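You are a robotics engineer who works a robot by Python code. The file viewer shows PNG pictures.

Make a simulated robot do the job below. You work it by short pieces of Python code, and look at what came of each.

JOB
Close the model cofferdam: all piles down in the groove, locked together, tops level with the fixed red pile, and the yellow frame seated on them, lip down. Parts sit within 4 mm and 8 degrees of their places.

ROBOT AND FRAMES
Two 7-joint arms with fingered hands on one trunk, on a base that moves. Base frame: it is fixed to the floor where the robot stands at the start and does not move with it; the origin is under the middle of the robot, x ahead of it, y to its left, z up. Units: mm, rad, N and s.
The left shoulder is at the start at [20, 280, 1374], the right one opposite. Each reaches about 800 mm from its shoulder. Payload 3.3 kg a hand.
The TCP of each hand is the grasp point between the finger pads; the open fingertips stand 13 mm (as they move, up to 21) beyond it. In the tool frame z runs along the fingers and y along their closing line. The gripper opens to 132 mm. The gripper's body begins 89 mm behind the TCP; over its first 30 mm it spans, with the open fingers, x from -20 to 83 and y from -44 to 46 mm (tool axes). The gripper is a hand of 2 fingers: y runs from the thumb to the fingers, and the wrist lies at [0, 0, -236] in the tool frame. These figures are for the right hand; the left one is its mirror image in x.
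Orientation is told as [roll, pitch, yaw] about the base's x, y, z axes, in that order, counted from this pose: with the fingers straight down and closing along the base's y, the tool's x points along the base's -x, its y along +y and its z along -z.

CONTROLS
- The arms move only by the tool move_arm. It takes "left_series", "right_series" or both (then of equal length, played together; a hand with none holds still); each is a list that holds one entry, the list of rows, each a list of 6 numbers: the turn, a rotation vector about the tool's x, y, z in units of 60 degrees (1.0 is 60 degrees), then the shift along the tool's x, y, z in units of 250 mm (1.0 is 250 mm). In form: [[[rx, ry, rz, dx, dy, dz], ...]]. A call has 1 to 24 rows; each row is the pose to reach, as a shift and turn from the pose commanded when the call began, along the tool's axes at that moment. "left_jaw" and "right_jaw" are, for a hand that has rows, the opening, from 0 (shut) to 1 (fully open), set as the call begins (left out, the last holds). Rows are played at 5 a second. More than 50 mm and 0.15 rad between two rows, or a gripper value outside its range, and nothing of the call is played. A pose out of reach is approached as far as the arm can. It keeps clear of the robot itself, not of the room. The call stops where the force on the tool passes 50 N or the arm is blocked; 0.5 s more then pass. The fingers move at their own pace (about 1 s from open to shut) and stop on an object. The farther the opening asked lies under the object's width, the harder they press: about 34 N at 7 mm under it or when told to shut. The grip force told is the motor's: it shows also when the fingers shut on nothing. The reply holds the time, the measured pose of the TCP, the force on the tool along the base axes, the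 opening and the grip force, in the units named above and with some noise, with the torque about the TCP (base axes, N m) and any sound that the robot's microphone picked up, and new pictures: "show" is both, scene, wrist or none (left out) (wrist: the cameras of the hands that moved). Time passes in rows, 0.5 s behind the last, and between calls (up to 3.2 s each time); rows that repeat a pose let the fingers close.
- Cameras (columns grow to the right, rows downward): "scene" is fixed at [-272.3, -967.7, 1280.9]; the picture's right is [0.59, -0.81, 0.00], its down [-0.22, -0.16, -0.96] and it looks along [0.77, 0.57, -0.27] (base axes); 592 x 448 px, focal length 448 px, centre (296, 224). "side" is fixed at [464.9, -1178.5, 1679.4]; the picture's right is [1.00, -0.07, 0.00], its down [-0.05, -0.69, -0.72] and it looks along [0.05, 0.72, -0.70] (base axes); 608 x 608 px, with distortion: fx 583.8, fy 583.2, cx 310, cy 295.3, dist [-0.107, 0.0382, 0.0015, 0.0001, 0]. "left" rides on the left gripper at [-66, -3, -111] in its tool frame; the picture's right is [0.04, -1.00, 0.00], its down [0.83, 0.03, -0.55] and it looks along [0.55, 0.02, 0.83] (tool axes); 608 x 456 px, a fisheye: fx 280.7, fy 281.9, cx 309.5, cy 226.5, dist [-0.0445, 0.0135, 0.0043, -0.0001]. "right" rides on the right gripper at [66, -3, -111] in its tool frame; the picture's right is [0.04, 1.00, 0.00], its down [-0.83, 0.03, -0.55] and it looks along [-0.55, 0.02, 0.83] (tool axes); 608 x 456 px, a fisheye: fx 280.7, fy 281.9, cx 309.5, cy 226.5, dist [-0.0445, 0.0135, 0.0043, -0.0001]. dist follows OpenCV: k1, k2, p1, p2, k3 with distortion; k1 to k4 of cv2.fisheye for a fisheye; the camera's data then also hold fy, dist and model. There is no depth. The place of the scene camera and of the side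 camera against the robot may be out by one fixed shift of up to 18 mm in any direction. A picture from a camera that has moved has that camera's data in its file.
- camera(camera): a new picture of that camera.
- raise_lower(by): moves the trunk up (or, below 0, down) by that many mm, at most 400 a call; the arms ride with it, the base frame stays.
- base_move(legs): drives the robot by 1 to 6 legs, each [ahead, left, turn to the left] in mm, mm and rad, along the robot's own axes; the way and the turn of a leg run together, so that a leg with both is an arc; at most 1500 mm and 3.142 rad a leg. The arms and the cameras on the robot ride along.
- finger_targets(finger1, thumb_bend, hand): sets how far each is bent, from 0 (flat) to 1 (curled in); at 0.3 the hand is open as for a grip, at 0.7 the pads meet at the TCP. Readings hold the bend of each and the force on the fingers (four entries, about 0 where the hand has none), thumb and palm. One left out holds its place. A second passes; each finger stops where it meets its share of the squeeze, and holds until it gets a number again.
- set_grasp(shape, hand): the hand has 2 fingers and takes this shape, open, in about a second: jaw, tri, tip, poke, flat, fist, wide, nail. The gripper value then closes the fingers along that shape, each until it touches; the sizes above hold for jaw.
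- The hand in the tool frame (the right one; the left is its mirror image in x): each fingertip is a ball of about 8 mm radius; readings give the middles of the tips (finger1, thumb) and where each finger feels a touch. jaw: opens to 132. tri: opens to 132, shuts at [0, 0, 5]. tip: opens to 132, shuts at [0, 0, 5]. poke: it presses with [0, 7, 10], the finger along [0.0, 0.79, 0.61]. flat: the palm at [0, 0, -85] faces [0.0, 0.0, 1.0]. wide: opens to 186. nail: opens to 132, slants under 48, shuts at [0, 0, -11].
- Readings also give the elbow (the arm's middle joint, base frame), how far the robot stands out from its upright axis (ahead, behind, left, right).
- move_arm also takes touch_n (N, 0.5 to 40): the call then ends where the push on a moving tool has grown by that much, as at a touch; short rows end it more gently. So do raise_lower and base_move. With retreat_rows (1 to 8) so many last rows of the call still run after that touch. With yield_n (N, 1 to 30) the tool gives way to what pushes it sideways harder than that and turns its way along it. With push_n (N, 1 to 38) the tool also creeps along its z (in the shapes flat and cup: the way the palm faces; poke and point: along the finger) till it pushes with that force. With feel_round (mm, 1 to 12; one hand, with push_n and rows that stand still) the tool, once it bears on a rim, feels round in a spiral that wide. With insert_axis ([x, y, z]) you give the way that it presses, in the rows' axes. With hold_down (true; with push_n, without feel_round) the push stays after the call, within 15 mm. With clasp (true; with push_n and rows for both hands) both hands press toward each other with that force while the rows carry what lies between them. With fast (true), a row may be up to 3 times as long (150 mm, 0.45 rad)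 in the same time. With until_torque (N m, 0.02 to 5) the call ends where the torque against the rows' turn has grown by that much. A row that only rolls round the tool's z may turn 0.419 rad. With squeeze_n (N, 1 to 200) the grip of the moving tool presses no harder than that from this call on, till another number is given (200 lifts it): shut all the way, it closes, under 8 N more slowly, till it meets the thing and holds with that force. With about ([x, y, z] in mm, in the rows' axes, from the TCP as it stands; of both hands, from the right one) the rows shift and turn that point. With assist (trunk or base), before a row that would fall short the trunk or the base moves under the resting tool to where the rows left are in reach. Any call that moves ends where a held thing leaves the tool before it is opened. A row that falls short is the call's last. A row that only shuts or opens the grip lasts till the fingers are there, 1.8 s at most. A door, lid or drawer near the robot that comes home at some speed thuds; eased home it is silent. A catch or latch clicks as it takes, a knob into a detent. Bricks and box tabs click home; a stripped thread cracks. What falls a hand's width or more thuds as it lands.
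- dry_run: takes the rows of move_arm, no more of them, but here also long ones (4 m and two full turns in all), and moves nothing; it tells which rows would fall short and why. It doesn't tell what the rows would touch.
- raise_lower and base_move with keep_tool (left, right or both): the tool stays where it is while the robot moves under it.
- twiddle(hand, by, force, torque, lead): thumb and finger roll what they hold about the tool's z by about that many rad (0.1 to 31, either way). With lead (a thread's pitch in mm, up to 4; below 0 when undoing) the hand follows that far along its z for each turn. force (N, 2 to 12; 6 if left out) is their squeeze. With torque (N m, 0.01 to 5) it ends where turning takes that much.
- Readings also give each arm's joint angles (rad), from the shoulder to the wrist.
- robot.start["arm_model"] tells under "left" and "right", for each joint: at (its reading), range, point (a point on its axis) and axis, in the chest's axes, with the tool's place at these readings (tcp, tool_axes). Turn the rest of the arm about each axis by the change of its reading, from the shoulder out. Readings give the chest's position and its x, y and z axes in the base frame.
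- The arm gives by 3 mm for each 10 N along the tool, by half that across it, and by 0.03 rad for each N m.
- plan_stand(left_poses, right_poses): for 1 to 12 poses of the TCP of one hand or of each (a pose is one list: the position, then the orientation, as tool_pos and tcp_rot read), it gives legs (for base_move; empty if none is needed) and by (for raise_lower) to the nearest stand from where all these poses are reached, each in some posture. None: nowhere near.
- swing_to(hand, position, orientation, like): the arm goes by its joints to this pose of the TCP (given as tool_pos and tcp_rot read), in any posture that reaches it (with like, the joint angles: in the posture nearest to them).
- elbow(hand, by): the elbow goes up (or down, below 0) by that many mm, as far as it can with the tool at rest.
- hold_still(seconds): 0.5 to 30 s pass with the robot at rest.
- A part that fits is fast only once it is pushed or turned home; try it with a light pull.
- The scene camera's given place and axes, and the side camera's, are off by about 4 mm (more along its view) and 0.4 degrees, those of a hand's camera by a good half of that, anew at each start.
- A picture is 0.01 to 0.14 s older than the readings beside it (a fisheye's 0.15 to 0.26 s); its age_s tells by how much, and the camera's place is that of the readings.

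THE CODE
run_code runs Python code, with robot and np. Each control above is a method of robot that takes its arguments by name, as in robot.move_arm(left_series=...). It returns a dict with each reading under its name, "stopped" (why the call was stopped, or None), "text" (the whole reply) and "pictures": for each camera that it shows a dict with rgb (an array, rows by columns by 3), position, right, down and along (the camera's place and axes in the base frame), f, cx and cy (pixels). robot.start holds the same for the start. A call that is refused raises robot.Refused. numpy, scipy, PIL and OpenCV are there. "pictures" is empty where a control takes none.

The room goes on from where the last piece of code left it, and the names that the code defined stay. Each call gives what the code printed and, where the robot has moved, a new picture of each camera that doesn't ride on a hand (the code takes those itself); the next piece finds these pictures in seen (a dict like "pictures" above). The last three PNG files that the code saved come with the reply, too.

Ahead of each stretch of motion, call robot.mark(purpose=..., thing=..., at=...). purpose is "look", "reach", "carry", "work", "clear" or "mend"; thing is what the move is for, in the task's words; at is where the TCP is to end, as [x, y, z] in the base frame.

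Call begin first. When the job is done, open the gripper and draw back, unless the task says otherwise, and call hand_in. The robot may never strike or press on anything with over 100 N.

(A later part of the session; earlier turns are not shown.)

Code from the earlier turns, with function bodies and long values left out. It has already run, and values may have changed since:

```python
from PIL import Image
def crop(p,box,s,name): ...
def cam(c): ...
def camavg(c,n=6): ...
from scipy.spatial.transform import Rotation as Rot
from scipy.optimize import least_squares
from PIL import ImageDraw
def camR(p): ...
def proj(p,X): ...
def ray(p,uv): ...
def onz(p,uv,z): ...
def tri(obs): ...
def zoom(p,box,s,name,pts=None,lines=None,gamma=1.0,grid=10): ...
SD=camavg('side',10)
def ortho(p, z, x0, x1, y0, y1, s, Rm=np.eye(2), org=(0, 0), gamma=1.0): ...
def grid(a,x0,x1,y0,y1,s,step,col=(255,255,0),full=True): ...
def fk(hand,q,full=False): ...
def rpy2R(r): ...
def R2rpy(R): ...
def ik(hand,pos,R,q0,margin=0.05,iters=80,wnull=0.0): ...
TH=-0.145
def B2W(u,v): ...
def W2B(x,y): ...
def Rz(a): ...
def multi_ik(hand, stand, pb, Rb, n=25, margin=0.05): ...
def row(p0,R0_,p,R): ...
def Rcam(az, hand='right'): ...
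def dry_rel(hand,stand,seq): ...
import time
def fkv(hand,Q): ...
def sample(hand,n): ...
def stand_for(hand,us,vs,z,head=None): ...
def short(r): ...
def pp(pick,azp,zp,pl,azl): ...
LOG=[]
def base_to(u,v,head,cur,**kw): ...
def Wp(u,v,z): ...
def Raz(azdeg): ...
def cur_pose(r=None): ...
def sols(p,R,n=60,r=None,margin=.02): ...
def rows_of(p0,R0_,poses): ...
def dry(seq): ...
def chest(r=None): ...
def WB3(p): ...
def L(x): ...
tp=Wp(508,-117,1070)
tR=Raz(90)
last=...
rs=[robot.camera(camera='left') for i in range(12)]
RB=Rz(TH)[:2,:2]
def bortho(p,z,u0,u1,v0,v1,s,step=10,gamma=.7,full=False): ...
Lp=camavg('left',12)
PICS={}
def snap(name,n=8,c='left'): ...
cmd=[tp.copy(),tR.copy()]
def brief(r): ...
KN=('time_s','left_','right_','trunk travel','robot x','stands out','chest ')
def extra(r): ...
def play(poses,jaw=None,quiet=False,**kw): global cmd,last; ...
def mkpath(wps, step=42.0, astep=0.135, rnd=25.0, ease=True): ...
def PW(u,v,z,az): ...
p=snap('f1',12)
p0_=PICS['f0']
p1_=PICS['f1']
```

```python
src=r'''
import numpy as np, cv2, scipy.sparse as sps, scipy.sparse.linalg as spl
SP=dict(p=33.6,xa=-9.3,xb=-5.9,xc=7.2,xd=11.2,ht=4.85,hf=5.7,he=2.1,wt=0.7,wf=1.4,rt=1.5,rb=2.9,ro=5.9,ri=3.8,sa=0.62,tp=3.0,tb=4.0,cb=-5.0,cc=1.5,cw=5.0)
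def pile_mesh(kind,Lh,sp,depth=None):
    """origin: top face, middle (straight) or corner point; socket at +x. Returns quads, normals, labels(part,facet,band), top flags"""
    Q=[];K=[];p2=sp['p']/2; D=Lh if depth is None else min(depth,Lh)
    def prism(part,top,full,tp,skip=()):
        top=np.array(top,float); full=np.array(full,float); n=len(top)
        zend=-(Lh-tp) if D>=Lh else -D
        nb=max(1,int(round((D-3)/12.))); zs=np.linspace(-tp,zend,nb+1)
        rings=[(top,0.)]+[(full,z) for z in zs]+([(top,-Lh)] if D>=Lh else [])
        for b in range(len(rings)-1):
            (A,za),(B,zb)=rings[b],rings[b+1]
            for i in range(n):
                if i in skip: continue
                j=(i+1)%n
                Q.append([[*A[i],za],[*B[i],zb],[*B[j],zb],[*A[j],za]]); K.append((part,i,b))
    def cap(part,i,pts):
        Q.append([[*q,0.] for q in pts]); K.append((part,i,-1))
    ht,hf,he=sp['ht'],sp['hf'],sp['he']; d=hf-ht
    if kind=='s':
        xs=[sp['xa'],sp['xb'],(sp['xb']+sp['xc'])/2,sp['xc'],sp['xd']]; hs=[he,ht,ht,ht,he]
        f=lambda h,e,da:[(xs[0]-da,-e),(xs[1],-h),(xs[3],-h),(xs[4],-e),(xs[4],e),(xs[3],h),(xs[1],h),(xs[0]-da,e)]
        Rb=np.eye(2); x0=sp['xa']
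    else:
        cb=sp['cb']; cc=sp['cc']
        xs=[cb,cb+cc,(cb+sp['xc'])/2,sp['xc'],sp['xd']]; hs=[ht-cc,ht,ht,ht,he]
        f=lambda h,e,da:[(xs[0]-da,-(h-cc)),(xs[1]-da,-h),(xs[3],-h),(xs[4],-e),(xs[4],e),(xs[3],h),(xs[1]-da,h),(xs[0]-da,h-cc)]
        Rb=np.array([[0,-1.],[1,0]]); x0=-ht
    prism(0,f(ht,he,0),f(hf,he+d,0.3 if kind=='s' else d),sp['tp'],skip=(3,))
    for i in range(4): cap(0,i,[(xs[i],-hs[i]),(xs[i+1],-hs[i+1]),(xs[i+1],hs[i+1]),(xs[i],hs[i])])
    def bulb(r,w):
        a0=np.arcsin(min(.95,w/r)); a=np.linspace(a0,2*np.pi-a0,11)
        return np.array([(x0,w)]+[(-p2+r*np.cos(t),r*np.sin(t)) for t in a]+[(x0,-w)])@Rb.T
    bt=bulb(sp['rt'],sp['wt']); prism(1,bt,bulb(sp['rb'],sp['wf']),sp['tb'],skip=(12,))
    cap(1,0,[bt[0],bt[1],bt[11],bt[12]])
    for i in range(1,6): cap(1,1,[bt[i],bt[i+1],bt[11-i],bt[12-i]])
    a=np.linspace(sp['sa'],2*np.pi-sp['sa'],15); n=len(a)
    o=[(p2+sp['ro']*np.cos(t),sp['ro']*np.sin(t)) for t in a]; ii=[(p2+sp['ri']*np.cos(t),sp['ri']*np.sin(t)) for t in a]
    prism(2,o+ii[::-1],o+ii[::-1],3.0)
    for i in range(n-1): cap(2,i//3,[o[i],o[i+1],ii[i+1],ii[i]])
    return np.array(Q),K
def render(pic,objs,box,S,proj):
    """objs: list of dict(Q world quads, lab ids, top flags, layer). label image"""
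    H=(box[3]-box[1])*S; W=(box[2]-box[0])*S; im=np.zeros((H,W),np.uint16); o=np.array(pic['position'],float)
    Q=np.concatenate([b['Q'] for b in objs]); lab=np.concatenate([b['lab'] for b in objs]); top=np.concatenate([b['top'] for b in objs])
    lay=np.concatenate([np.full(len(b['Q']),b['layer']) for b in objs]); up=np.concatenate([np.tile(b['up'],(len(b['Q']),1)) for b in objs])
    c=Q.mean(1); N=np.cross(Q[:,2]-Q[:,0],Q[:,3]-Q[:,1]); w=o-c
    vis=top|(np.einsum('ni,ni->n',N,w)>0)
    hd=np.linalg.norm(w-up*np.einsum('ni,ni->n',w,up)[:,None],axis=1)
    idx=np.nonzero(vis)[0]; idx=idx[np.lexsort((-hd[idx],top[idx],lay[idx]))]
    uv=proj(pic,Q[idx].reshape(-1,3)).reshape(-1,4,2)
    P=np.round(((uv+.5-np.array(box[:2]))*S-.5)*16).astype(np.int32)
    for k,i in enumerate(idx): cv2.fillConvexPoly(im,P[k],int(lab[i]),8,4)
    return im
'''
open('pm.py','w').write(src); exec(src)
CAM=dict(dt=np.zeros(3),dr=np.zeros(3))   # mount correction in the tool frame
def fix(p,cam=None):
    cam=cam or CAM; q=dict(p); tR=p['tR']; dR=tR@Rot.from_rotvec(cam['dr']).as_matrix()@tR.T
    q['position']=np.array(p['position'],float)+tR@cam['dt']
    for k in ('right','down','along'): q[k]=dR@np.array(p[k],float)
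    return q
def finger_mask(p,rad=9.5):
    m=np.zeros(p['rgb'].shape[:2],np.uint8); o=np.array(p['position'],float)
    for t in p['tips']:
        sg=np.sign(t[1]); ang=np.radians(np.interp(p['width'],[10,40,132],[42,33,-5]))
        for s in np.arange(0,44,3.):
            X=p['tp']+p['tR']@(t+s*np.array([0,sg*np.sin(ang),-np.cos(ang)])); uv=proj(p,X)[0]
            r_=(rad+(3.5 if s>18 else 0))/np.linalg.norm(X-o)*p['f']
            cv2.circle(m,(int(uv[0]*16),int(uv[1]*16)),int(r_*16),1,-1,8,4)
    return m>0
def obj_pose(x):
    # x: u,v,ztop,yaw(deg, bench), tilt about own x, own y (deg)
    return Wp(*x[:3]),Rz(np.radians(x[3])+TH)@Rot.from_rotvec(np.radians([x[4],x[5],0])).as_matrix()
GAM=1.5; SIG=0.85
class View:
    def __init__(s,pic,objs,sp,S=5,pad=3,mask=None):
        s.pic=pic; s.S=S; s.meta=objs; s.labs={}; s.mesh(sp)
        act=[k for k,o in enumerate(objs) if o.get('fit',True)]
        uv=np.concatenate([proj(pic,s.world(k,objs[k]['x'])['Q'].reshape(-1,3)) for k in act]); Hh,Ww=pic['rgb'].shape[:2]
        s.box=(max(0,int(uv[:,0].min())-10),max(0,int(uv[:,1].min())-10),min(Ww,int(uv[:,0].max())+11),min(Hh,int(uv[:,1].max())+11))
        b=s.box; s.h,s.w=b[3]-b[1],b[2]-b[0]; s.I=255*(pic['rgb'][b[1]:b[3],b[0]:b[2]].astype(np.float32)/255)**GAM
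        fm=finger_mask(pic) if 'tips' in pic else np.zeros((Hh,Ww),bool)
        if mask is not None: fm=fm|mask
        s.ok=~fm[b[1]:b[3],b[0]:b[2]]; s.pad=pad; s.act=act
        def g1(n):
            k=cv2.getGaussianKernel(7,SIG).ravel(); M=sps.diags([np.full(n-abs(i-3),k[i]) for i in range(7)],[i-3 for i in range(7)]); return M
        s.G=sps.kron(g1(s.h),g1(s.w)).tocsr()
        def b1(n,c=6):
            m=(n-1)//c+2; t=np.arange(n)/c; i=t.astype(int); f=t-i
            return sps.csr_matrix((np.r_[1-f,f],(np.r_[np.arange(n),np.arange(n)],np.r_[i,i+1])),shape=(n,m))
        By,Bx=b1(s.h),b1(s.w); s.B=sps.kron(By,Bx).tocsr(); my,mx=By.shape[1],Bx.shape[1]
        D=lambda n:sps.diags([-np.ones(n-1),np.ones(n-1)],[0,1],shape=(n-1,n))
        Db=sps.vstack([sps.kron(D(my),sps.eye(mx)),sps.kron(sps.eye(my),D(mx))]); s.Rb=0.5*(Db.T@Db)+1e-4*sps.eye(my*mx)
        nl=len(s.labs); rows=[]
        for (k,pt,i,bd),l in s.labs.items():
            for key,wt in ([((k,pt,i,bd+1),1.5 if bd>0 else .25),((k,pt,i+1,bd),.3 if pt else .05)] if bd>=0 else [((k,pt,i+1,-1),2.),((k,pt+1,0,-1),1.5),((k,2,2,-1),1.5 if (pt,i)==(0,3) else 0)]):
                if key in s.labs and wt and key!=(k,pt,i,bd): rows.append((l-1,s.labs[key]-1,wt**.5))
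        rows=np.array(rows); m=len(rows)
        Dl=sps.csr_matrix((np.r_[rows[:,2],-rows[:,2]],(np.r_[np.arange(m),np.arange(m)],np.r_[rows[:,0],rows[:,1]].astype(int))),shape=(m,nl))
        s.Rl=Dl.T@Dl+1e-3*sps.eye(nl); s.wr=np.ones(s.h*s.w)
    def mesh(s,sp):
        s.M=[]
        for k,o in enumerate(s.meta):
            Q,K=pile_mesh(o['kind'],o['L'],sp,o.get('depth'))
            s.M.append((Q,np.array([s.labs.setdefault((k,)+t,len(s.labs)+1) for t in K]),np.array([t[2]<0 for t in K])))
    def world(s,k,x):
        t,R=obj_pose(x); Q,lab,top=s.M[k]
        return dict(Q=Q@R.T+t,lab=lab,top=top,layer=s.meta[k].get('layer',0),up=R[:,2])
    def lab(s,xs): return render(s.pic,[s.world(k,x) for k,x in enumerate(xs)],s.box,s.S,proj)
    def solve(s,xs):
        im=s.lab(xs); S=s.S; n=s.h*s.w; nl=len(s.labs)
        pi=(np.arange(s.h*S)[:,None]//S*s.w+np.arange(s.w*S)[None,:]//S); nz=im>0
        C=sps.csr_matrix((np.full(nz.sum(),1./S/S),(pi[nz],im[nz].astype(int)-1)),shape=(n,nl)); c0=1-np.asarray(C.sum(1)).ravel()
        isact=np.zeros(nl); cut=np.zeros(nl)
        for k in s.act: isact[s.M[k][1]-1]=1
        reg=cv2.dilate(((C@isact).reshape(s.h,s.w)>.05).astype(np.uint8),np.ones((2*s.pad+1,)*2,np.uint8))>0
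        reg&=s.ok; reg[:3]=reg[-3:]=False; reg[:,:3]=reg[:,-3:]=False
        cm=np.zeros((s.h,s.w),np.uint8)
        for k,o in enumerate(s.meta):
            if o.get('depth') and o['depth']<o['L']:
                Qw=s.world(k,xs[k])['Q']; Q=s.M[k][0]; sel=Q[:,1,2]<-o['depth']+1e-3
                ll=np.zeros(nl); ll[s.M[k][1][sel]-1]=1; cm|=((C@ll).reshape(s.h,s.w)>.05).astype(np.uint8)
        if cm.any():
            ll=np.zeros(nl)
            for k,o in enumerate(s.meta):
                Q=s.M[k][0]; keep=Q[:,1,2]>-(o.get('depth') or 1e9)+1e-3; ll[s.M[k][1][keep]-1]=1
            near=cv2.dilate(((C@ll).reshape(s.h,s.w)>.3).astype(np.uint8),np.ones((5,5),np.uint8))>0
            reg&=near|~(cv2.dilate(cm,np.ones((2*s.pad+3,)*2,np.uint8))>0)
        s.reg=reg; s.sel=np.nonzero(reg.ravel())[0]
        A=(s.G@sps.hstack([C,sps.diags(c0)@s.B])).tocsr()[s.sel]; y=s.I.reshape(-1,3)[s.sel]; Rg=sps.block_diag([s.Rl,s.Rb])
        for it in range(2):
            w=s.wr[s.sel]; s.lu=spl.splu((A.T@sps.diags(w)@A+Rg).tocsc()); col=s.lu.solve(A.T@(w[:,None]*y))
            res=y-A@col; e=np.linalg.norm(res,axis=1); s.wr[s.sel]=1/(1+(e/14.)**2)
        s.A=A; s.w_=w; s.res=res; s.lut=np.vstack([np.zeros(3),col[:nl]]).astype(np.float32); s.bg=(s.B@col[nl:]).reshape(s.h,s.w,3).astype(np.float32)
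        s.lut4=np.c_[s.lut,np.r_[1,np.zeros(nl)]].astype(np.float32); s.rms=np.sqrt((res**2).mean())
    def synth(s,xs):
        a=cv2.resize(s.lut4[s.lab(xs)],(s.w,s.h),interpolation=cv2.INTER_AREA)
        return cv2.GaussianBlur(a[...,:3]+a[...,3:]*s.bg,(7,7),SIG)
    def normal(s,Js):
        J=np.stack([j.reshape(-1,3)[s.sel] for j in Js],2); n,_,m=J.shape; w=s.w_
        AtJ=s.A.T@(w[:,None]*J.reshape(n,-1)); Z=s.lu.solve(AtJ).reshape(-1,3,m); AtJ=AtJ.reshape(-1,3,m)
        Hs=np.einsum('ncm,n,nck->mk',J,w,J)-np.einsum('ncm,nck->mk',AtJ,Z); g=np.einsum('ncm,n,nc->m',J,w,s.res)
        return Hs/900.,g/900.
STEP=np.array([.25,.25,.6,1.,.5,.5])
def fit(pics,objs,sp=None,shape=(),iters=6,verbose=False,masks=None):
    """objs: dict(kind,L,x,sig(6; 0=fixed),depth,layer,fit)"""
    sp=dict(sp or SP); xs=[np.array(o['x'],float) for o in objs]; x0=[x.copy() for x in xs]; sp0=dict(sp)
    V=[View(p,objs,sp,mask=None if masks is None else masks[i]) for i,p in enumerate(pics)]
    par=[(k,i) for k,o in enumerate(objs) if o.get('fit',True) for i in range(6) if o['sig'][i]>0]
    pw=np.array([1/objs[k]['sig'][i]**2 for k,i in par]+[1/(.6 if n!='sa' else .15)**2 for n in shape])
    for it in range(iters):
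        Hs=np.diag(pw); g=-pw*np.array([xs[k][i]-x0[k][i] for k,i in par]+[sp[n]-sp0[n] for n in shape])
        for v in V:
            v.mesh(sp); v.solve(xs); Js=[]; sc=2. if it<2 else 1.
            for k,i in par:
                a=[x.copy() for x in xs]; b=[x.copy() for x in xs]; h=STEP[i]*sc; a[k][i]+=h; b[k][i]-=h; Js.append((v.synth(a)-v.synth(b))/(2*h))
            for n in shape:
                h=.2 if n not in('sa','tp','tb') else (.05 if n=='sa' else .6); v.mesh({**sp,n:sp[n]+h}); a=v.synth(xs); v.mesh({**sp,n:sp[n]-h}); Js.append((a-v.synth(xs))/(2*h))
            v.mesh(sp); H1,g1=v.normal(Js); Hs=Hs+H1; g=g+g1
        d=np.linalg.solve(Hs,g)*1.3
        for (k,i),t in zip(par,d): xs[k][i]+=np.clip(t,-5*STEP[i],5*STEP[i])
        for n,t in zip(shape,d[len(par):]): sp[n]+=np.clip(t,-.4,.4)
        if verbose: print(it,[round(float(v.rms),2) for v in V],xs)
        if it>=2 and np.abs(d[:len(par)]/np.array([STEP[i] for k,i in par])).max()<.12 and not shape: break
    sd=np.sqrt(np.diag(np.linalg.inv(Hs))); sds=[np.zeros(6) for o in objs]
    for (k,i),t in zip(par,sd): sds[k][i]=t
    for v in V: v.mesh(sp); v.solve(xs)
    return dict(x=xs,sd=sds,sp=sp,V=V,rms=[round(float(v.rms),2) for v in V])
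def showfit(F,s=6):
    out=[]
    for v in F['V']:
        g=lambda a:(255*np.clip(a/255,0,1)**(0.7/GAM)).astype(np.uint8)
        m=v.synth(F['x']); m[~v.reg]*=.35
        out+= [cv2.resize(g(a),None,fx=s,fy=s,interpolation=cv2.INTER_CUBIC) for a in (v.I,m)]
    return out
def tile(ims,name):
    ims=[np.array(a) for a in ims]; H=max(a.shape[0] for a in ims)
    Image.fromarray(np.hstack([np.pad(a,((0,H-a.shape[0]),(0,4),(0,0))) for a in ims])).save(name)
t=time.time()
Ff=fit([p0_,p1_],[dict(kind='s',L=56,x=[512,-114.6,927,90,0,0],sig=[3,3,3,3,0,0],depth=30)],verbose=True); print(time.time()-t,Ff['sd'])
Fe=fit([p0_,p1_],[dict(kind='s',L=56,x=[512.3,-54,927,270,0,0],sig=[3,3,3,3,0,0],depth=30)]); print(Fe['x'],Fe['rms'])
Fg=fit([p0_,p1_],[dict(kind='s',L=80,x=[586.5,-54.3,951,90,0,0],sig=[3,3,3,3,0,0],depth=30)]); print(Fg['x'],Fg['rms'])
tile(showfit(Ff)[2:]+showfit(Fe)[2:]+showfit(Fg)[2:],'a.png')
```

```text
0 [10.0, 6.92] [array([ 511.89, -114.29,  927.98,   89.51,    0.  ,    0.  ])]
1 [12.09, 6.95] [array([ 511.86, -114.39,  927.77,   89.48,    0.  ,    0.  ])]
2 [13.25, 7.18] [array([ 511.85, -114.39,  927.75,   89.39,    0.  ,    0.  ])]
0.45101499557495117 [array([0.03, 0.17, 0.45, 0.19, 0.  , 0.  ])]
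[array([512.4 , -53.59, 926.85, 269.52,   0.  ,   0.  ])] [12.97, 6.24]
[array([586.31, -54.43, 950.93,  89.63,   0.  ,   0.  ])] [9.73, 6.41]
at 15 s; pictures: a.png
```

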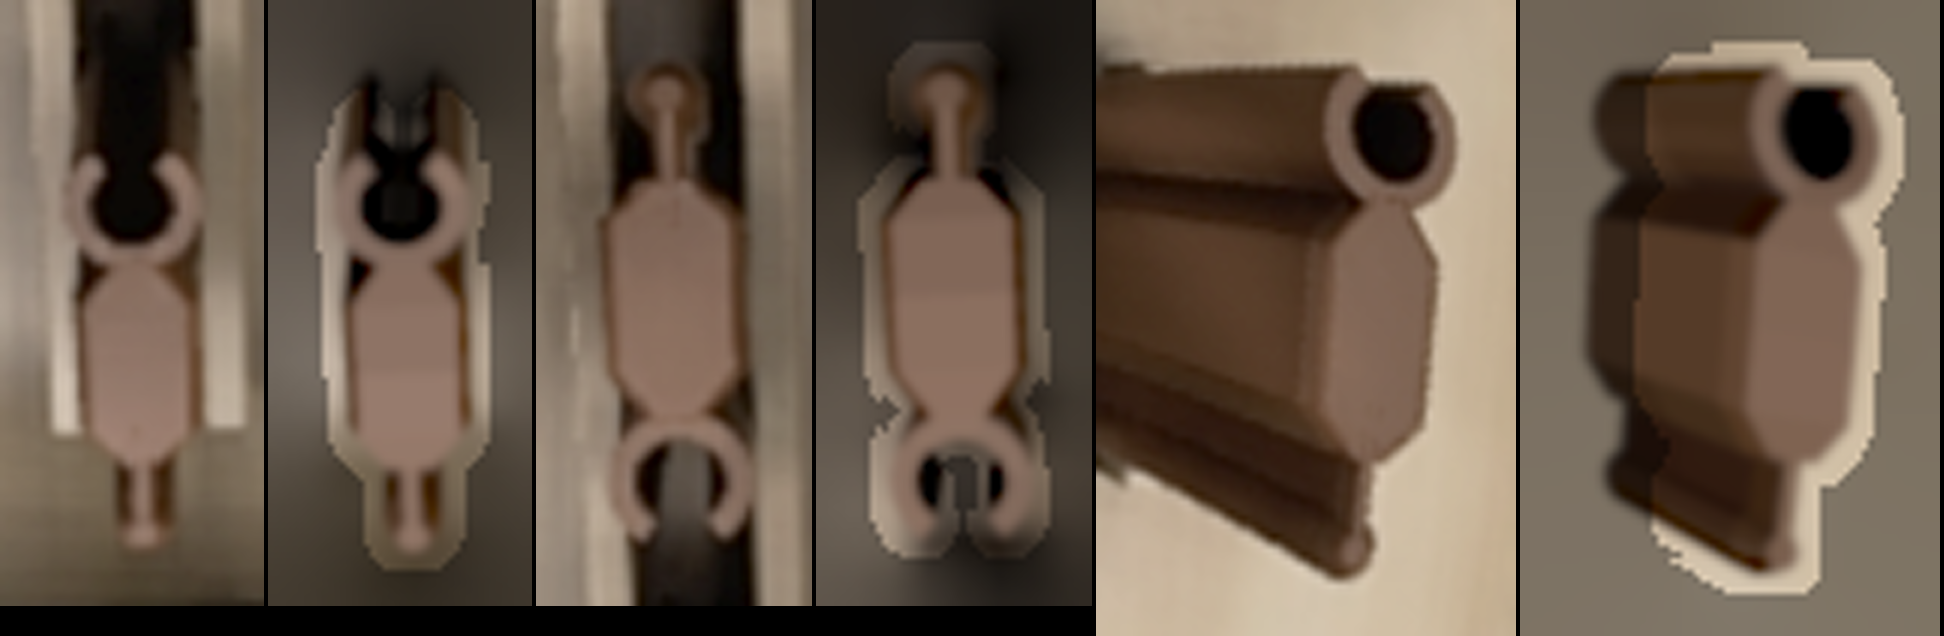

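```python
O={'f':dict(kind='s',L=56,x=[511.85,-114.3,927.3,89.5,0,0]),'e':dict(kind='s',L=56,x=[512.4,-53.6,927.3,269.5,0,0]),'g':dict(kind='s',L=80,x=[586.3,-54.4,951.3,89.6,0,0]),'b':dict(kind='s',L=68,x=[439.6,-53.3,939.3,89.6,0,0])}
for o in O.values(): o.update(sig=[3,3,0,3,0,0],depth=36)
for GAM in (1.,1.6,2.2):
    out=[]
    for SIG in (.5,.65,.8,1.0):
        out.append(np.mean([np.median(np.linalg.norm(fit([p1_],[O[k]],iters=3)['V'][0].res,axis=1)) for k in 'feg']))
    print(GAM,np.round(out,2))
```

```text
1.0 [4.42 4.17 4.12 4.32]
1.6 [2.97 2.89 2.81 2.89]
2.2 [2.05 1.98 1.91 1.92]
at 15 s; pictures: none, as the robot has not moved
```

```python
names=['p','xa','xb','xc','xd','ht','hf','he','wt','wf','rt','rb','ro','ri','sa','tp','tb']
SIG=.7
for GAM in (1.,1.6,2.2):
    R_=[]
    for k in 'fegb':
        F=fit([p1_],[O[k]],shape=names,iters=7); R_.append([F['sp'][n] for n in names]); print(k,F['x'][0],F['rms'])
    print(GAM,dict(zip(names,np.round(np.mean(R_,0),2).tolist()))); print(np.std(R_,0))
```

```text
f [ 511.8  -114.38  927.3    89.28    0.      0.  ] [7.59]
e [512.42 -53.68 927.3  269.35   0.     0.  ] [9.03]
g [586.02 -54.42 951.3   89.57   0.     0.  ] [4.34]
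b [438.82 -53.1  939.3   89.25   0.     0.  ] [8.18]
1.0 {'p': 33.24, 'xa': -9.03, 'xb': -5.75, 'xc': 7.29, 'xd': 11.18, 'ht': 4.74, 'hf': 5.65, 'he': 1.67, 'wt': 0.59, 'wf': 1.25, 'rt': 1.52, 'rb': 3.02, 'ro': 6.04, 'ri': 3.89, 'sa': 0.6, 'tp': 3.01, 'tb': 3.56}
[0.06 0.07 0.07 0.11 0.09 0.09 0.23 0.07 0.12 0.16 0.16 0.1  0.03 0.02 0.02 0.08 0.57]
f [ 511.82 -114.44  927.3    89.38    0.      0.  ] [5.98]
e [512.41 -53.68 927.3  269.32   0.     0.  ] [5.32]
g [586.06 -54.43 951.3   89.6    0.     0.  ] [3.84]
b [438.75 -53.02 939.3   89.26   0.     0.  ] [8.39]
1.6 {'p': 33.31, 'xa': -9.04, 'xb': -5.76, 'xc': 7.21, 'xd': 11.18, 'ht': 4.7, 'hf': 5.72, 'he': 1.7, 'wt': 0.53, 'wf': 1.36, 'rt': 1.47, 'rb': 3.06, 'ro': 6.02, 'ri': 4.02, 'sa': 0.6, 'tp': 2.91, 'tb': 3.49}
[0.03 0.11 0.05 0.08 0.12 0.13 0.2  0.04 0.11 0.03 0.16 0.05 0.04 0.02 0.01 0.12 0.54]
f [ 511.83 -114.44  927.3    89.55    0.      0.  ] [5.06]
e [512.38 -53.68 927.3  269.31   0.     0.  ] [3.16]
g [586.1  -54.44 951.3   89.7    0.     0.  ] [3.23]
b [438.69 -52.98 939.3   89.32   0.     0.  ] [7.75]
2.2 {'p': 33.37, 'xa': -9.07, 'xb': -5.82, 'xc': 7.2, 'xd': 11.2, 'ht': 4.68, 'hf': 5.78, 'he': 1.72, 'wt': 0.48, 'wf': 1.43, 'rt': 1.46, 'rb': 3.09, 'ro': 6.04, 'ri': 4.08, 'sa': 0.61, 'tp': 2.92, 'tb': 3.54}
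[0.04 0.1  0.06 0.09 0.15 0.15 0.16 0.06 0.07 0.04 0.11 0.11 0.05 0.04 0.02 0.09 0.47]
at 15 s; pictures: none, as the robot has not moved
```

```python
GAM=1.8; SIG=.75
SP.update(p=33.33,xa=-9.05,xb=-5.8,xc=7.2,xd=11.2,ht=4.7,hf=5.75,he=1.7,wt=.52,wf=1.4,rt=1.47,rb=3.07,ro=6.03,ri=4.03,sa=.6,tp=2.9,tb=3.5)
from scipy.ndimage import map_coordinates
BD=dict(A=66.6,B=83.3,gw=6.6,rw=21.5,s1=8.5,s2=8.5,s3=8.5,dz=12.)
def bed_edges(bd):
    A,B,g,rw=bd['A'],bd['B'],bd['gw'],bd['rw']; p=B/2.5; ao=A+g+rw; bo=B+g+rw
    bs=[bo,B-p/2+bd['s1'],bd['s2'],-B+p/2+bd['s3'],-bo]; E=[]
    for k in range(4):
        z=-k*bd['dz']; b1,b0=bs[k],bs[k+1]
        for s in (-1,1):
            E.append(((s*ao,b0,z),(s*ao,b1,z)))
            E.append(((s*(A+g),max(b0,-B-g),z),(s*(A+g),min(b1,B+g),z)))
            if k: E.append(((s*(A-g),max(b0,-B+g),z),(s*(A-g),min(b1,B-g),z)))
            if k<3: E.append(((s*(A+g),b0,z),(s*ao,b0,z)))
        if k in(1,2): E.append(((-A+g,b0,z),(A-g,b0,z)))
    z=-3*bd['dz']
    E+=[((-ao,bo,0),(ao,bo,0)),((-A-g,B+g,0),(A+g,B+g,0)),((-ao,-bo,z),(ao,-bo,z)),((-A-g,-B-g,z),(A+g,-B-g,z)),((-A+g,-B+g,z),(A-g,-B+g,z))]
    return np.array(E,float),bs,ao
BD.update(s1=8.,s2=8.,s3=8.)
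def bed_samples(bd,N):
    E,bs,ao=bed_edges(bd); P=[];T=[]
    for (a,b),n in zip(E,N):
        l=np.linalg.norm(b-a); t=np.linspace(2.5/l,1-2.5/l,n); P.append(a+np.outer(t,b-a)); T.append(np.tile((b-a)/l,(n,1)))
    return np.concatenate(P),np.concatenate(T)
NS=[max(2,int(np.linalg.norm(b-a)/3)) for a,b in bed_edges(BD)[0]]
def pile_mask(p,piles,dil=4):
    m=np.zeros(p['rgb'].shape[:2],np.uint8)
    for o in piles:
        t,R=obj_pose(o['x']); Q,_=pile_mesh(o['kind'],o['L'],SP,o.get('vis'))
        X=Q.reshape(-1,3)@R.T+t
        if ((X-p['position'])@p['along']).min()<5: continue
        cv2.fillConvexPoly(m,cv2.convexHull(np.round(proj(p,X)).astype(np.int32)),1)
    return cv2.dilate(m,np.ones((2*dil+1,)*2,np.uint8))>0
def hand_mask(p):
    m=finger_mask(p,11).astype(np.uint8); o=np.array(p['position'],float)
    for t in p['tips']:
        sg=np.sign(t[1]); ang=np.radians(np.interp(p['width'],[10,40,132],[42,33,-5])); k=t+44*np.array([0,sg*np.sin(ang),-np.cos(ang)])
        for s in np.linspace(0,1,12):
            X=p['tp']+p['tR']@(k+(np.array([0,sg*28,-85])-k)*s); uv=proj(p,X)[0]
            cv2.circle(m,(int(uv[0]),int(uv[1])),int(14/np.linalg.norm(X-o)*p['f']),1,-1)
    m[372:]=1; yy,xx=np.mgrid[:456,:608]; m[np.hypot(xx-309.5,yy-226.5)>285]=1
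    return m>0
def bed_measure(p,x,bd,piles,rng_=3.,mask=None):
    P,T=bed_samples(bd,NS); t,R=obj_pose(x); X=P@R.T+t; uv=proj(p,X); d=proj(p,X+T@R.T*.5)-uv; d/=np.linalg.norm(d,axis=1)[:,None]; n=np.c_[-d[:,1],d[:,0]]
    m=pile_mask(p,piles)
    if 'tips' in p: m|=hand_mask(p)
    if mask is not None: m|=mask
    H,W=m.shape; ok=(uv[:,0]>8)&(uv[:,0]<W-8)&(uv[:,1]>8)&(uv[:,1]<H-8)
    ok[ok]&=~m[uv[ok,1].round().astype(int),uv[ok,0].round().astype(int)]
    o=R.T@(np.array(p['position'])-t); _,bs,ao=bed_edges(bd)
    for k in range(3):
        zk=-k*bd['dz']; low=P[:,2]<zk-1; s=(zk-P[:,2])/(o[2]-P[:,2]); Y=P+(o-P)*s[:,None]
        ok&=~(low&(Y[:,1]>bs[k+1]-2.5))
    I=255*(p['rgb']/255.)**GAM; ss=np.arange(-rng_-1,rng_+1.01,.25)
    prof=0
    for a in (-1,0,1):
        G_=uv[:,None,:]+n[:,None,:]*ss[None,:,None]+a*d[:,None,:]
        prof=prof+np.stack([map_coordinates(I[...,c],[G_[...,1],G_[...,0]],order=3,mode='nearest') for c in range(3)],2)/3
    g=np.linalg.norm(prof[:,8:]-prof[:,:-8],axis=2); sc=ss[4:-4]
    i=np.argmax(g*np.exp(-(sc/rng_)**2*.5),1); ar=np.arange(len(i))
    for it in range(4):
        ii=np.clip(i,1,len(sc)-2); i=ii+np.argmax(np.c_[g[ar,ii-1],g[ar,ii],g[ar,ii+1]],1)-1
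    ok&=(i>0)&(i<len(sc)-1); i=np.clip(i,1,len(sc)-2); a,b,c=g[ar,i-1],g[ar,i],g[ar,i+1]
    off=sc[i]+.25*np.clip(.5*(a-c)/np.minimum(a-2*b+c,-1e-6),-1,1); ok&=b>14
    return dict(ok=ok,q=uv+n*off[:,None],n=n,w=np.clip(b/50,0,1))
def bed_res(p,x,bd,M):
    P,T=bed_samples(bd,NS); t,R=obj_pose(x); uv=proj(p,P@R.T+t); return (np.einsum('ni,ni->n',uv-M['q'],M['n'])*M['w'])[M['ok']]
def bed_fit(p,x0,piles,sig=(3,3,3,1,.5,.5),rs=(5,3,2),bd=None):
    bd=bd or BD; x0=np.array(x0,float); x=x0.copy(); sig=np.maximum(np.array(sig,float),1e-4)
    for r_ in rs:
        M=bed_measure(p,x,bd,piles,r_)
        def f(y):
            e=bed_res(p,y,bd,M)/.3; return np.r_[np.sign(e)*np.sqrt(np.log1p(e**2))*.5,(y-x0)/sig]
        s=least_squares(f,x,diff_step=None,x_scale=[1,1,1,.3,.3,.3]); x=s.x
    e=bed_res(p,x,bd,M); return dict(x=x,M=M,n=len(e),mad=np.median(abs(e)),sd=np.sqrt(np.diag(np.linalg.inv(s.jac.T@s.jac))))
def showbed(p,x,name,s=3,M=None,box=(0,0,608,456),bd=None):
    E,_,_=bed_edges(bd or BD); t,R=obj_pose(x)
    im=zoom(p,box,s,name,lines=[np.linspace(a,b,12)@R.T+t for a,b in E],gamma=.8,grid=0)
    if M:
        d=ImageDraw.Draw(im)
        for q in M['q'][M['ok']]: a,b=(q[0]+.5-box[0])*s,(q[1]+.5-box[1])*s; d.ellipse([a-1,b-1,a+1,b+1],fill=(255,0,255))
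    im.save(name); return im
RED=dict(kind='s',L=56,x=[496.3,-205.5,965.8,-.5,0,0],sig=[3,3,3,3,0,0],depth=36,vis=44)
F=fit([p0_,p1_],[RED]); print(F['x'],F['rms']); RED['x']=F['x'][0]
xb=np.array([496.4,-205.3-83.3,923,-.45,0,0])
for nm in ('f0','f1'):
    B_=bed_fit(PICS[nm],xb,[RED],sig=(3,3,3,1,.01,.01)); print(B_['x'],B_['n'],B_['mad'],B_['sd']); showbed(PICS[nm],B_['x'],nm+'.png',5,B_['M'],(190,160,430,380))
```

```text
[array([ 496.14, -206.55,  965.64,   -0.82,    0.  ,    0.  ])] [12.81, 5.63]
[ 496.6  -286.67  928.41   -0.5    -0.     -0.  ] 635 0.1975575987916666 [0.07 0.14 0.17 0.05 0.01 0.01]
[ 495.31 -286.89  926.     -0.63   -0.     -0.  ] 295 0.18164708604391047 [0.13 0.27 0.21 0.09 0.01 0.01]
at 15 s; pictures: f0.png, f1.png
```

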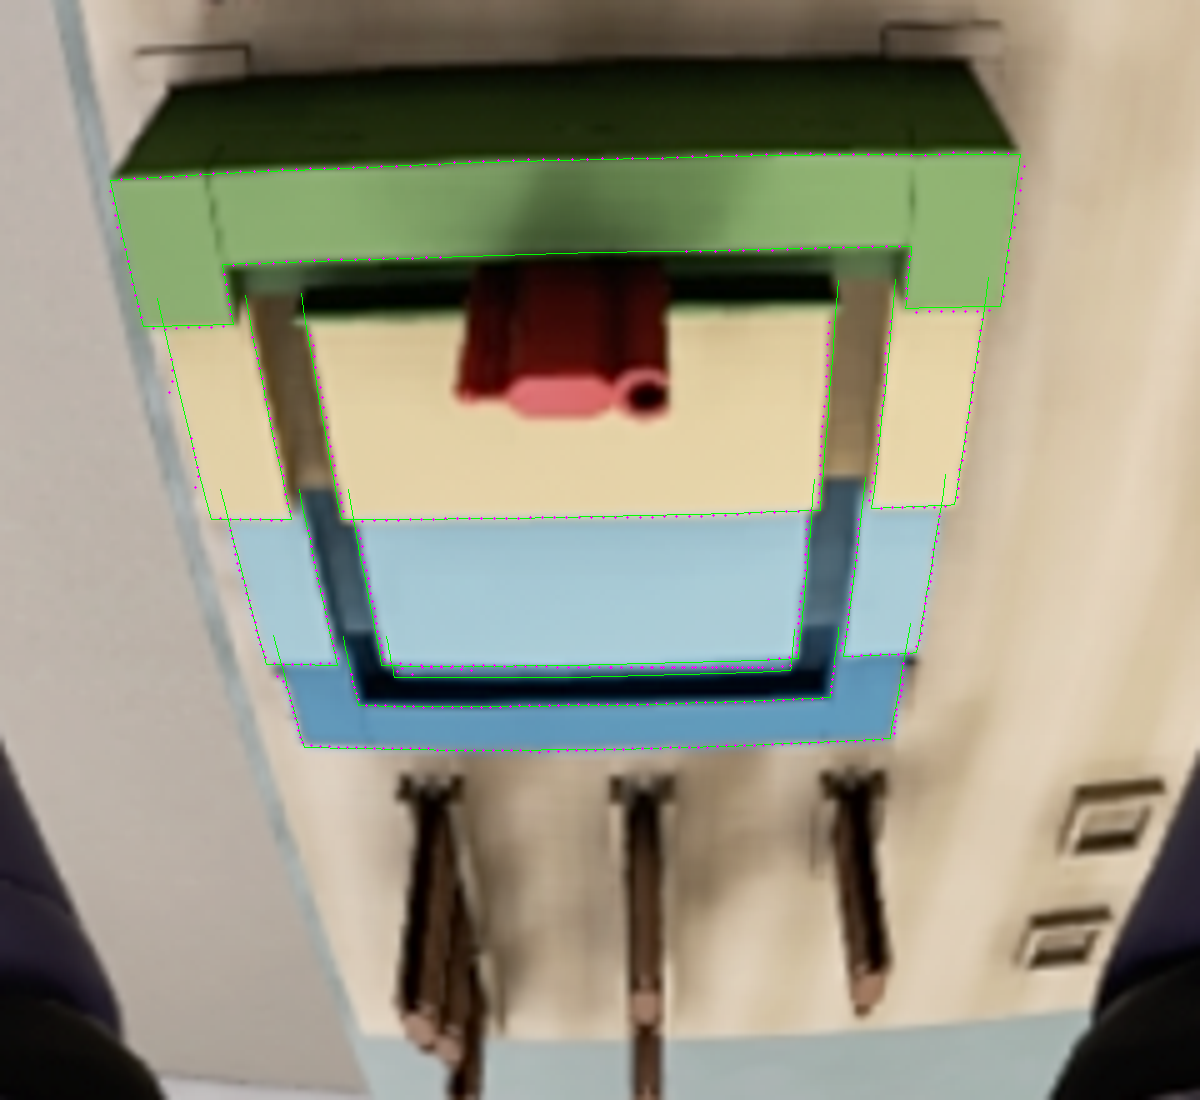

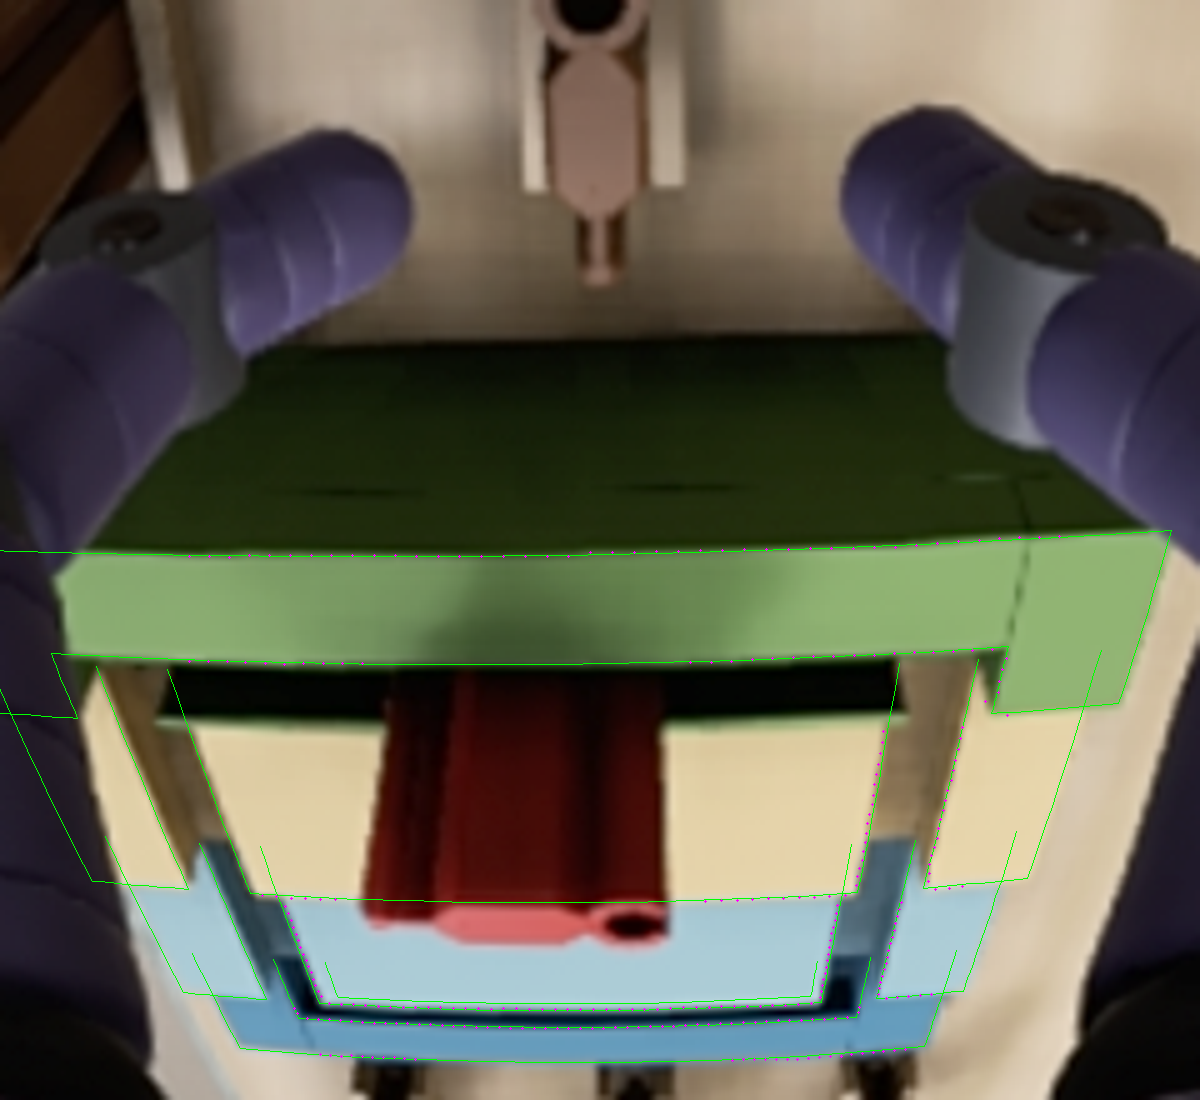

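```python
def nudge(p,d):
    q=dict(p); dR=Rot.from_rotvec(np.radians(d[3:])).as_matrix(); c=p.get('tp',np.array(p['position'],float))
    q['position']=c+dR@(np.array(p['position'],float)-c)+d[:3]
    for k in ('right','down','along'): q[k]=dR@np.array(p[k],float)
    return q
DIM=['A','B','gw','rw','s1','s2','s3','dz']
def BA(items,xb,bd,cam,dimsig=None,camsig=(2.,.25),rounds=(3,2,2),verbose=True):
    # items: (pic, piles, sig_t, sig_r)
    n=len(items); y0=np.r_[xb[:4],[bd[k] for k in DIM],np.zeros(6),np.zeros(6*n)]
    y=y0.copy(); y[12:15]=cam['dt']; y[15:18]=np.degrees(cam['dr'])
    sig=np.r_[[10,10,10,2],dimsig if dimsig is not None else [2,2,1,2,3,3,3,1],[camsig[0]]*3,[camsig[1]]*3,np.concatenate([[it[2]]*3+[it[3]]*3 for it in items])]
    def un(y):
        x=np.r_[y[:4],0,0]; b=dict(zip(DIM,y[4:12])); c=dict(dt=y[12:15],dr=np.radians(y[15:18]))
        return x,b,c,[nudge(fix(it[0],c) if 'tR' in it[0] else it[0],y[18+6*i:24+6*i]) for i,it in enumerate(items)]
    for r_ in rounds:
        x,b,c,ps=un(y); Ms=[bed_measure(p,x,b,it[1],r_) for p,it in zip(ps,items)]
        def f(y):
            x,b,c,ps=un(y); e=np.concatenate([bed_res(p,x,b,M) for p,M in zip(ps,Ms)])/.3
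            return np.r_[np.sign(e)*np.sqrt(np.log1p(e**2))*.5,(y-y0)/sig]
        s=least_squares(f,y,x_scale=np.minimum(sig,1.),max_nfev=25); y=s.x
    x,b,c,ps=un(y); sd=np.sqrt(np.diag(np.linalg.inv(s.jac.T@s.jac)))
    if verbose:
        print('bed',x,sd[:4]); print({k:round(float(v),2) for k,v in b.items()},sd[4:12]); print('cam',y[12:18],sd[12:18])
        for i,(p,M) in enumerate(zip(ps,Ms)): print(i,y[18+6*i:24+6*i],M['ok'].sum(),round(float(np.median(abs(bed_res(p,x,b,M)))),2))
    return x,b,c,ps
# start offsets for the fixed side camera
xb=np.array([496.2,-287.5,926.5,-.5,0,0])
Bs=bed_fit(SD,[493,-299,932,-.4,0,0],[RED],sig=(10,10,10,2,.5,.5),rs=(6,4,3,2)); print(Bs['x'],Bs['n'],Bs['mad'])
SDs=dict(SD); SDs['position']=SD['position']+(Wp(*xb[:3])-Wp(*Bs['x'][:3]))
x_,b_,c_,ps=BA([(p0_,[RED],.3,.08),(p1_,[RED],.3,.08),(SDs,[RED],10,.5)],xb,BD,CAM)
for t in p1_['tips']: print(proj(p1_,p1_['tp']+p1_['tR']@t))
```

```text
[ 495.57 -317.89  950.6    -0.05    0.03   -0.03] 699 0.18881278994900025
bed [ 495.5  -289.56  924.37   -0.42    0.      0.  ] [2.09 2.21 2.17 0.22]
{'A': 66.98, 'B': 83.6, 'gw': 7.06, 'rw': 22.17, 's1': 7.52, 's2': 7.47, 's3': 7.5, 'dz': 11.91} [0.29 0.42 0.05 0.12 0.24 0.15 0.18 0.14]
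cam [-0.33 -0.01  0.34 -0.14  0.07 -0.07] [1.94 1.93 1.93 0.08 0.14 0.21]
0 [-0.15  0.06 -0.13  0.05  0.03 -0.05] 640 0.13
1 [ 0.15 -0.05  0.12 -0.05 -0.02  0.06] 295 0.1
2 [-0.35 -6.85 10.42 -0.31  0.3  -0.25] 696 0.08
[[254.37 211.14]]
[[370.17 206.86]]
at 15 s; pictures: none, as the robot has not moved
```

```python
BD=b_; xb=x_; CAM=dict(dt=np.zeros(3),dr=c_['dr'])
def tip_edges(p):
    # tool-y of the inner outline of each fingertip, from the picture
    I=255*(p['rgb']/255.)**GAM; out=[]
    for t in p['tips']:
        sg=np.sign(t[1]); best=[]
        for dx in np.arange(-8,3,1.):
            ys=np.arange(-13,-3,.05)*sg+t[1]; X=p['tp']+np.c_[np.full(len(ys),t[0]+dx),ys,np.full(len(ys),t[2])]@p['tR'].T; uv=proj(p,X)
            pr=np.stack([map_coordinates(I[...,c],[uv[:,1],uv[:,0]],order=3) for c in range(3)],1)
            g=np.linalg.norm(pr[12:]-pr[:-12],axis=1); best.append((ys[6:-6][g.argmax()]-t[1])*sg)
        out.append(np.array(best))
    return out
for nm in ('f0','f1'): print(nm,*tip_edges(fix(PICS[nm])),sep='\n')
```

```text
f0
[-10.7  -10.65 -10.4  -10.1   -9.75  -9.15  -8.55  -7.95  -7.3   -6.4   -5.65]
[-9.8  -9.8  -9.6  -9.35 -9.   -8.7  -8.15 -7.65 -7.   -6.2  -5.65]
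f1
[-8.9  -9.3  -9.35 -9.35 -9.4  -9.05 -8.8  -8.15 -7.95 -7.1  -6.5 ]
[-6.35 -6.4  -6.75 -6.75 -6.75 -6.65 -6.55 -6.   -5.65 -5.1  -4.55]
at 15 s; pictures: none, as the robot has not moved
```

```python
CAM['dt']=np.array([2.3,1.25,-1.0])
Ff=fit([fix(p1_)],[dict(kind='s',L=56,x=[511,-116,927.5,89.5,0,0],sig=[3,3,.3,3,0,0],depth=30)]); xf=Ff['x'][0]; print(xf,Ff['rms'])
def bias():
    p,R=cur_pose(); return p-cmd[0],R@cmd[1].T
def aim(p,R):
    dp,dR=bias(); return (np.array(p)-dp,dR.T@R)
def grasp_pose(x,dx=.7,dep=12.,flip=False):
    t,R=obj_pose(x); return t+R@np.array([dx,0,-dep])+np.array([0,0,5.5]),Raz(x[3]+(180 if flip else 0))
gp=grasp_pose(xf); print(WB3(gp[0]))
robot.mark(purpose='reach',thing='short pile in the left rack',at=L(gp[0]))
play(mkpath([aim(*gp)],step=18),jaw=24/132)
p=snap('f2'); F=fit([fix(p)],[dict(kind='s',L=56,x=xf,sig=[3,3,.3,3,0,0],depth=30)]); print(F['x'],F['rms'],last['left_fingertips'])
tile([zoom(p,(200,100,420,280),5,'a.png',gamma=.7,grid=20)]+showfit(F),'a.png')
```

```text
[ 510.25 -117.2   927.63   89.43    0.      0.  ] [6.64]
[ 510.26 -116.5   921.13]
t=16.2 uvz=[ 510.33 -117.49  922.  ] az=89.55 tilt=[-0.17 -0.06] F=[-0.1  1.  -0.4] w=22.2 g=0.1 q=[-0.    1.64 -0.82  1.54 -0.74  0.09 -0.03] stop=None ["left joints allow a turn about the tool's z of: [2.967, -2.967]"]
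[array([ 509.61, -117.45,  927.52,   88.17,    0.  ,    0.  ])] [11.24] [[-0.1, 14.4, 3.6], [-0.3, -17.9, 3.3]]
at 16 s; pictures: scene, side, a.png
```

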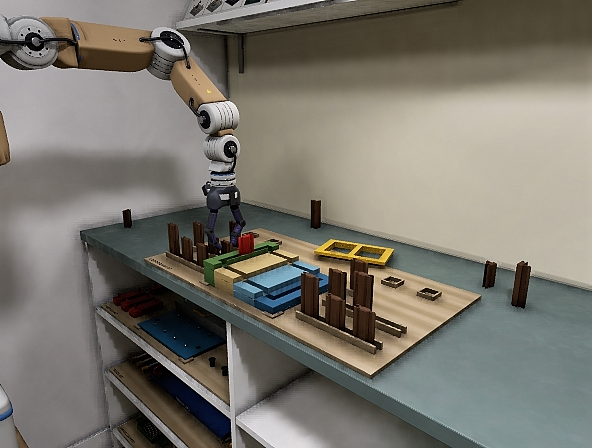

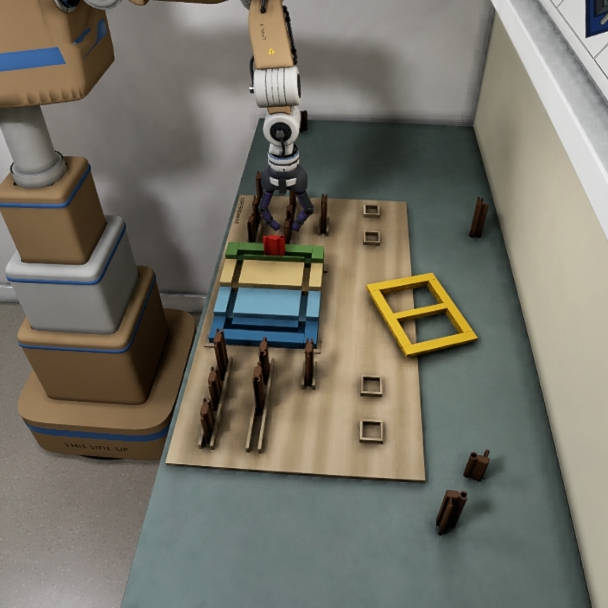

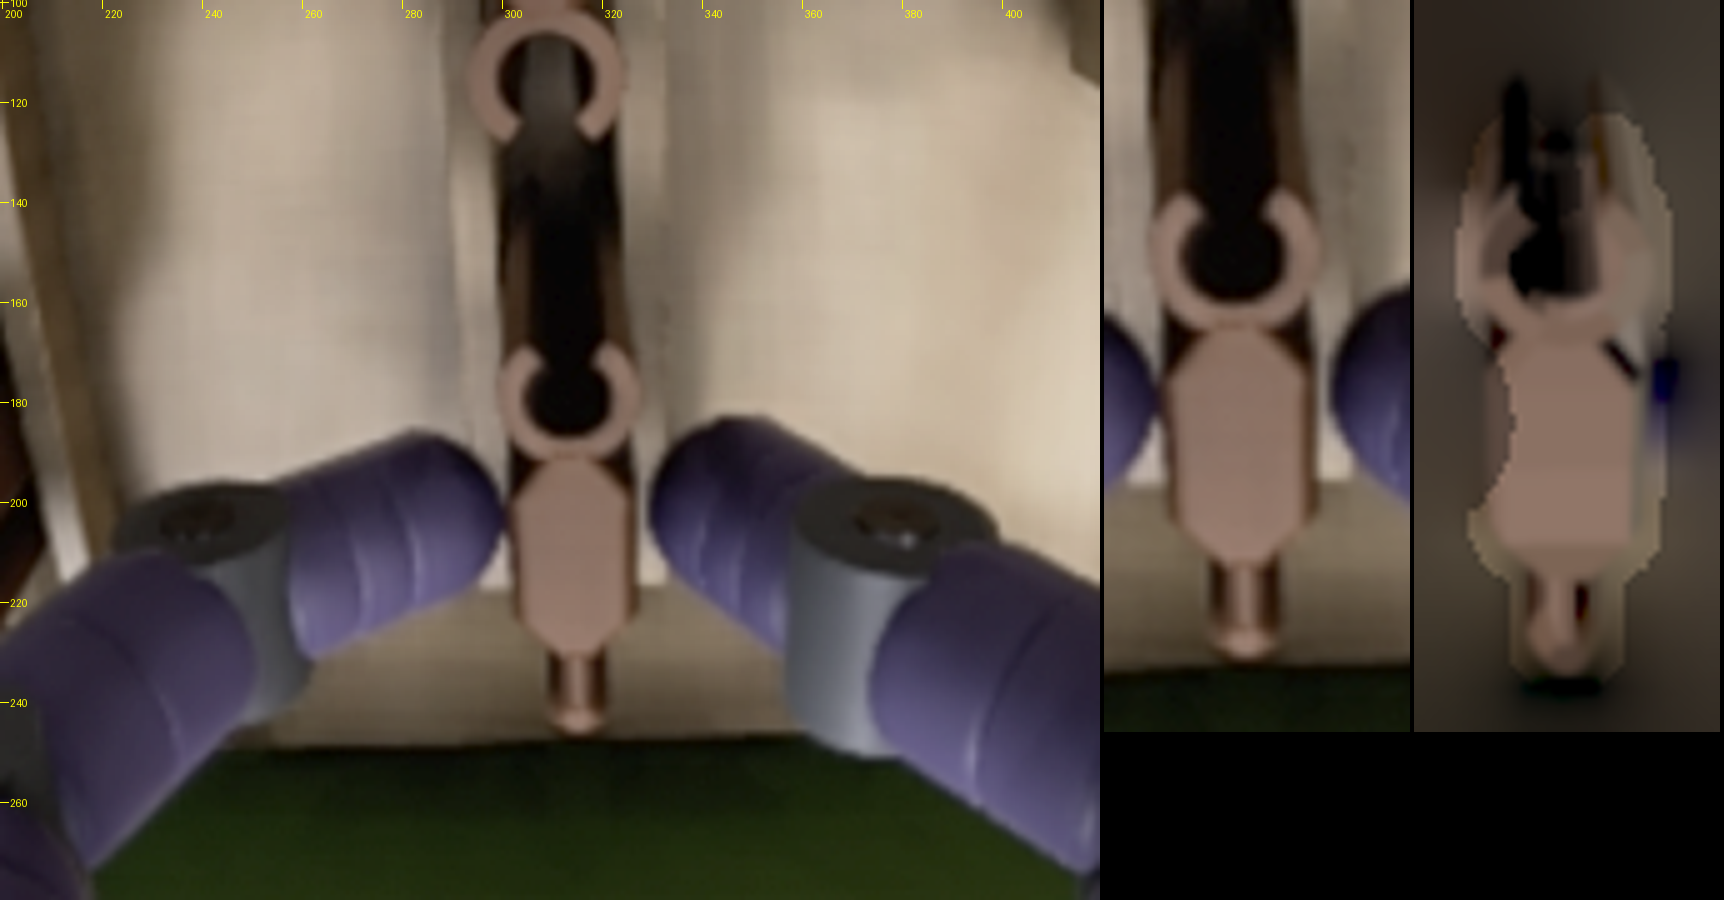

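```python
p=PICS['f2']
print(p['age_s'], p['tR'].T@(p['position']-p['tp']), p1_['tR'].T@(p1_['position']-p1_['tp']), p0_['tR'].T@(p0_['position']-p0_['tp']))
for q in (p0_,p1_,p): print(np.round(camR(q)@q['tR'],4).ravel().tolist())
r_=robot.camera(camera='left'); print(r_['text'],r_['taken'],r_['pictures']['left']['position'],p['position'])
def coarse(p,o,rad=10,depth=14):
    t,R=obj_pose(o['x']); Q,K=pile_mesh(o['kind'],o['L'],SP,depth); top=np.array([k[2]<0 for k in K])
    lab=np.array([1 if k[2]<0 else (3 if (k[0]==2 and 15<=k[1]<29) else 2) for k in K])
    Qw=Q@R.T+t; uv=proj(p,Qw.reshape(-1,3)); box=(int(uv[:,0].min())-2,int(uv[:,1].min())-2,int(uv[:,0].max())+3,int(uv[:,1].max())+3)
    im=render(p,[dict(Q=Qw,lab=lab,top=top,layer=0,up=R[:,2])],box,4,proj)
    red=o.get('red',False)
    lut=np.array([[0,0,0,0],[200,85,90,1] if red else [140,105,92,1],[100,12,12,1] if red else [62,40,26,1],[12,8,6,1]],np.float32)
    a=cv2.resize(lut[im],(box[2]-box[0],box[3]-box[1]),interpolation=cv2.INTER_AREA); m=a[...,3]>.9; T=a[...,:3]
    I=np.pad(p['rgb'].astype(np.float32),((60,60),(60,60),(0,0)),mode='edge'); best=[]
    for dy in range(-rad,rad+1):
        for dx in range(-rad,rad+1):
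            w=I[box[1]+dy+60:box[3]+dy+60,box[0]+dx+60:box[2]+dx+60][m]; g=np.clip((w*T[m]).sum()/(T[m]**2).sum(),.6,1.5)
            best.append((np.minimum(np.linalg.norm(w/g-T[m],axis=1),70).mean(),dx,dy))
    e,dx,dy=min(best); c=proj(p,t)[0]; X=onz(p,c+[dx,dy],t[2]); x=np.array(o['x'],float); x[:2]=W2B(*X[:2]); return x,(round(float(e),1),dx,dy)
o=dict(kind='s',L=56,x=xf,sig=[3,3,.3,3,0,0],depth=30)
o['x'],e=coarse(fix(p),o); print(o['x'],e)
F=fit([fix(p)],[o],verbose=True); print(F['x'],F['rms']); tile(showfit(F),'a.png')
```

```text
0.238 [ -66.82    0.01 -110.07] [ -66.96   -2.29 -111.81] [ -67.56   -2.31 -111.01]
[0.0385, -0.9993, -0.0015, 0.8318, 0.0329, -0.5541, 0.5537, 0.0201, 0.8325]
[0.0419, -0.9991, 0.002, 0.8329, 0.0338, -0.5524, 0.5519, 0.0248, 0.8336]
[0.0421, -0.9991, -0.0012, 0.8337, 0.0358, -0.5511, 0.5507, 0.0222, 0.8344]
taken  [ 498.4 -124.  1032. ] [ 498.5 -123.9 1032. ]
[ 508.53 -116.1   927.63   89.43    0.      0.  ] (22.5, -4, -2)
0 [4.76] [array([ 508.41, -116.5 ,  927.16,   89.2 ,    0.  ,    0.  ])]
1 [5.54] [array([ 508.43, -116.46,  927.26,   89.08,    0.  ,    0.  ])]
2 [6.11] [array([ 508.42, -116.51,  927.17,   89.1 ,    0.  ,    0.  ])]
3 [6.17] [array([ 508.43, -116.49,  927.2 ,   89.09,    0.  ,    0.  ])]
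[array([ 508.43, -116.49,  927.2 ,   89.09,    0.  ,    0.  ])] [6.27]
at 16 s; pictures: a.png
```

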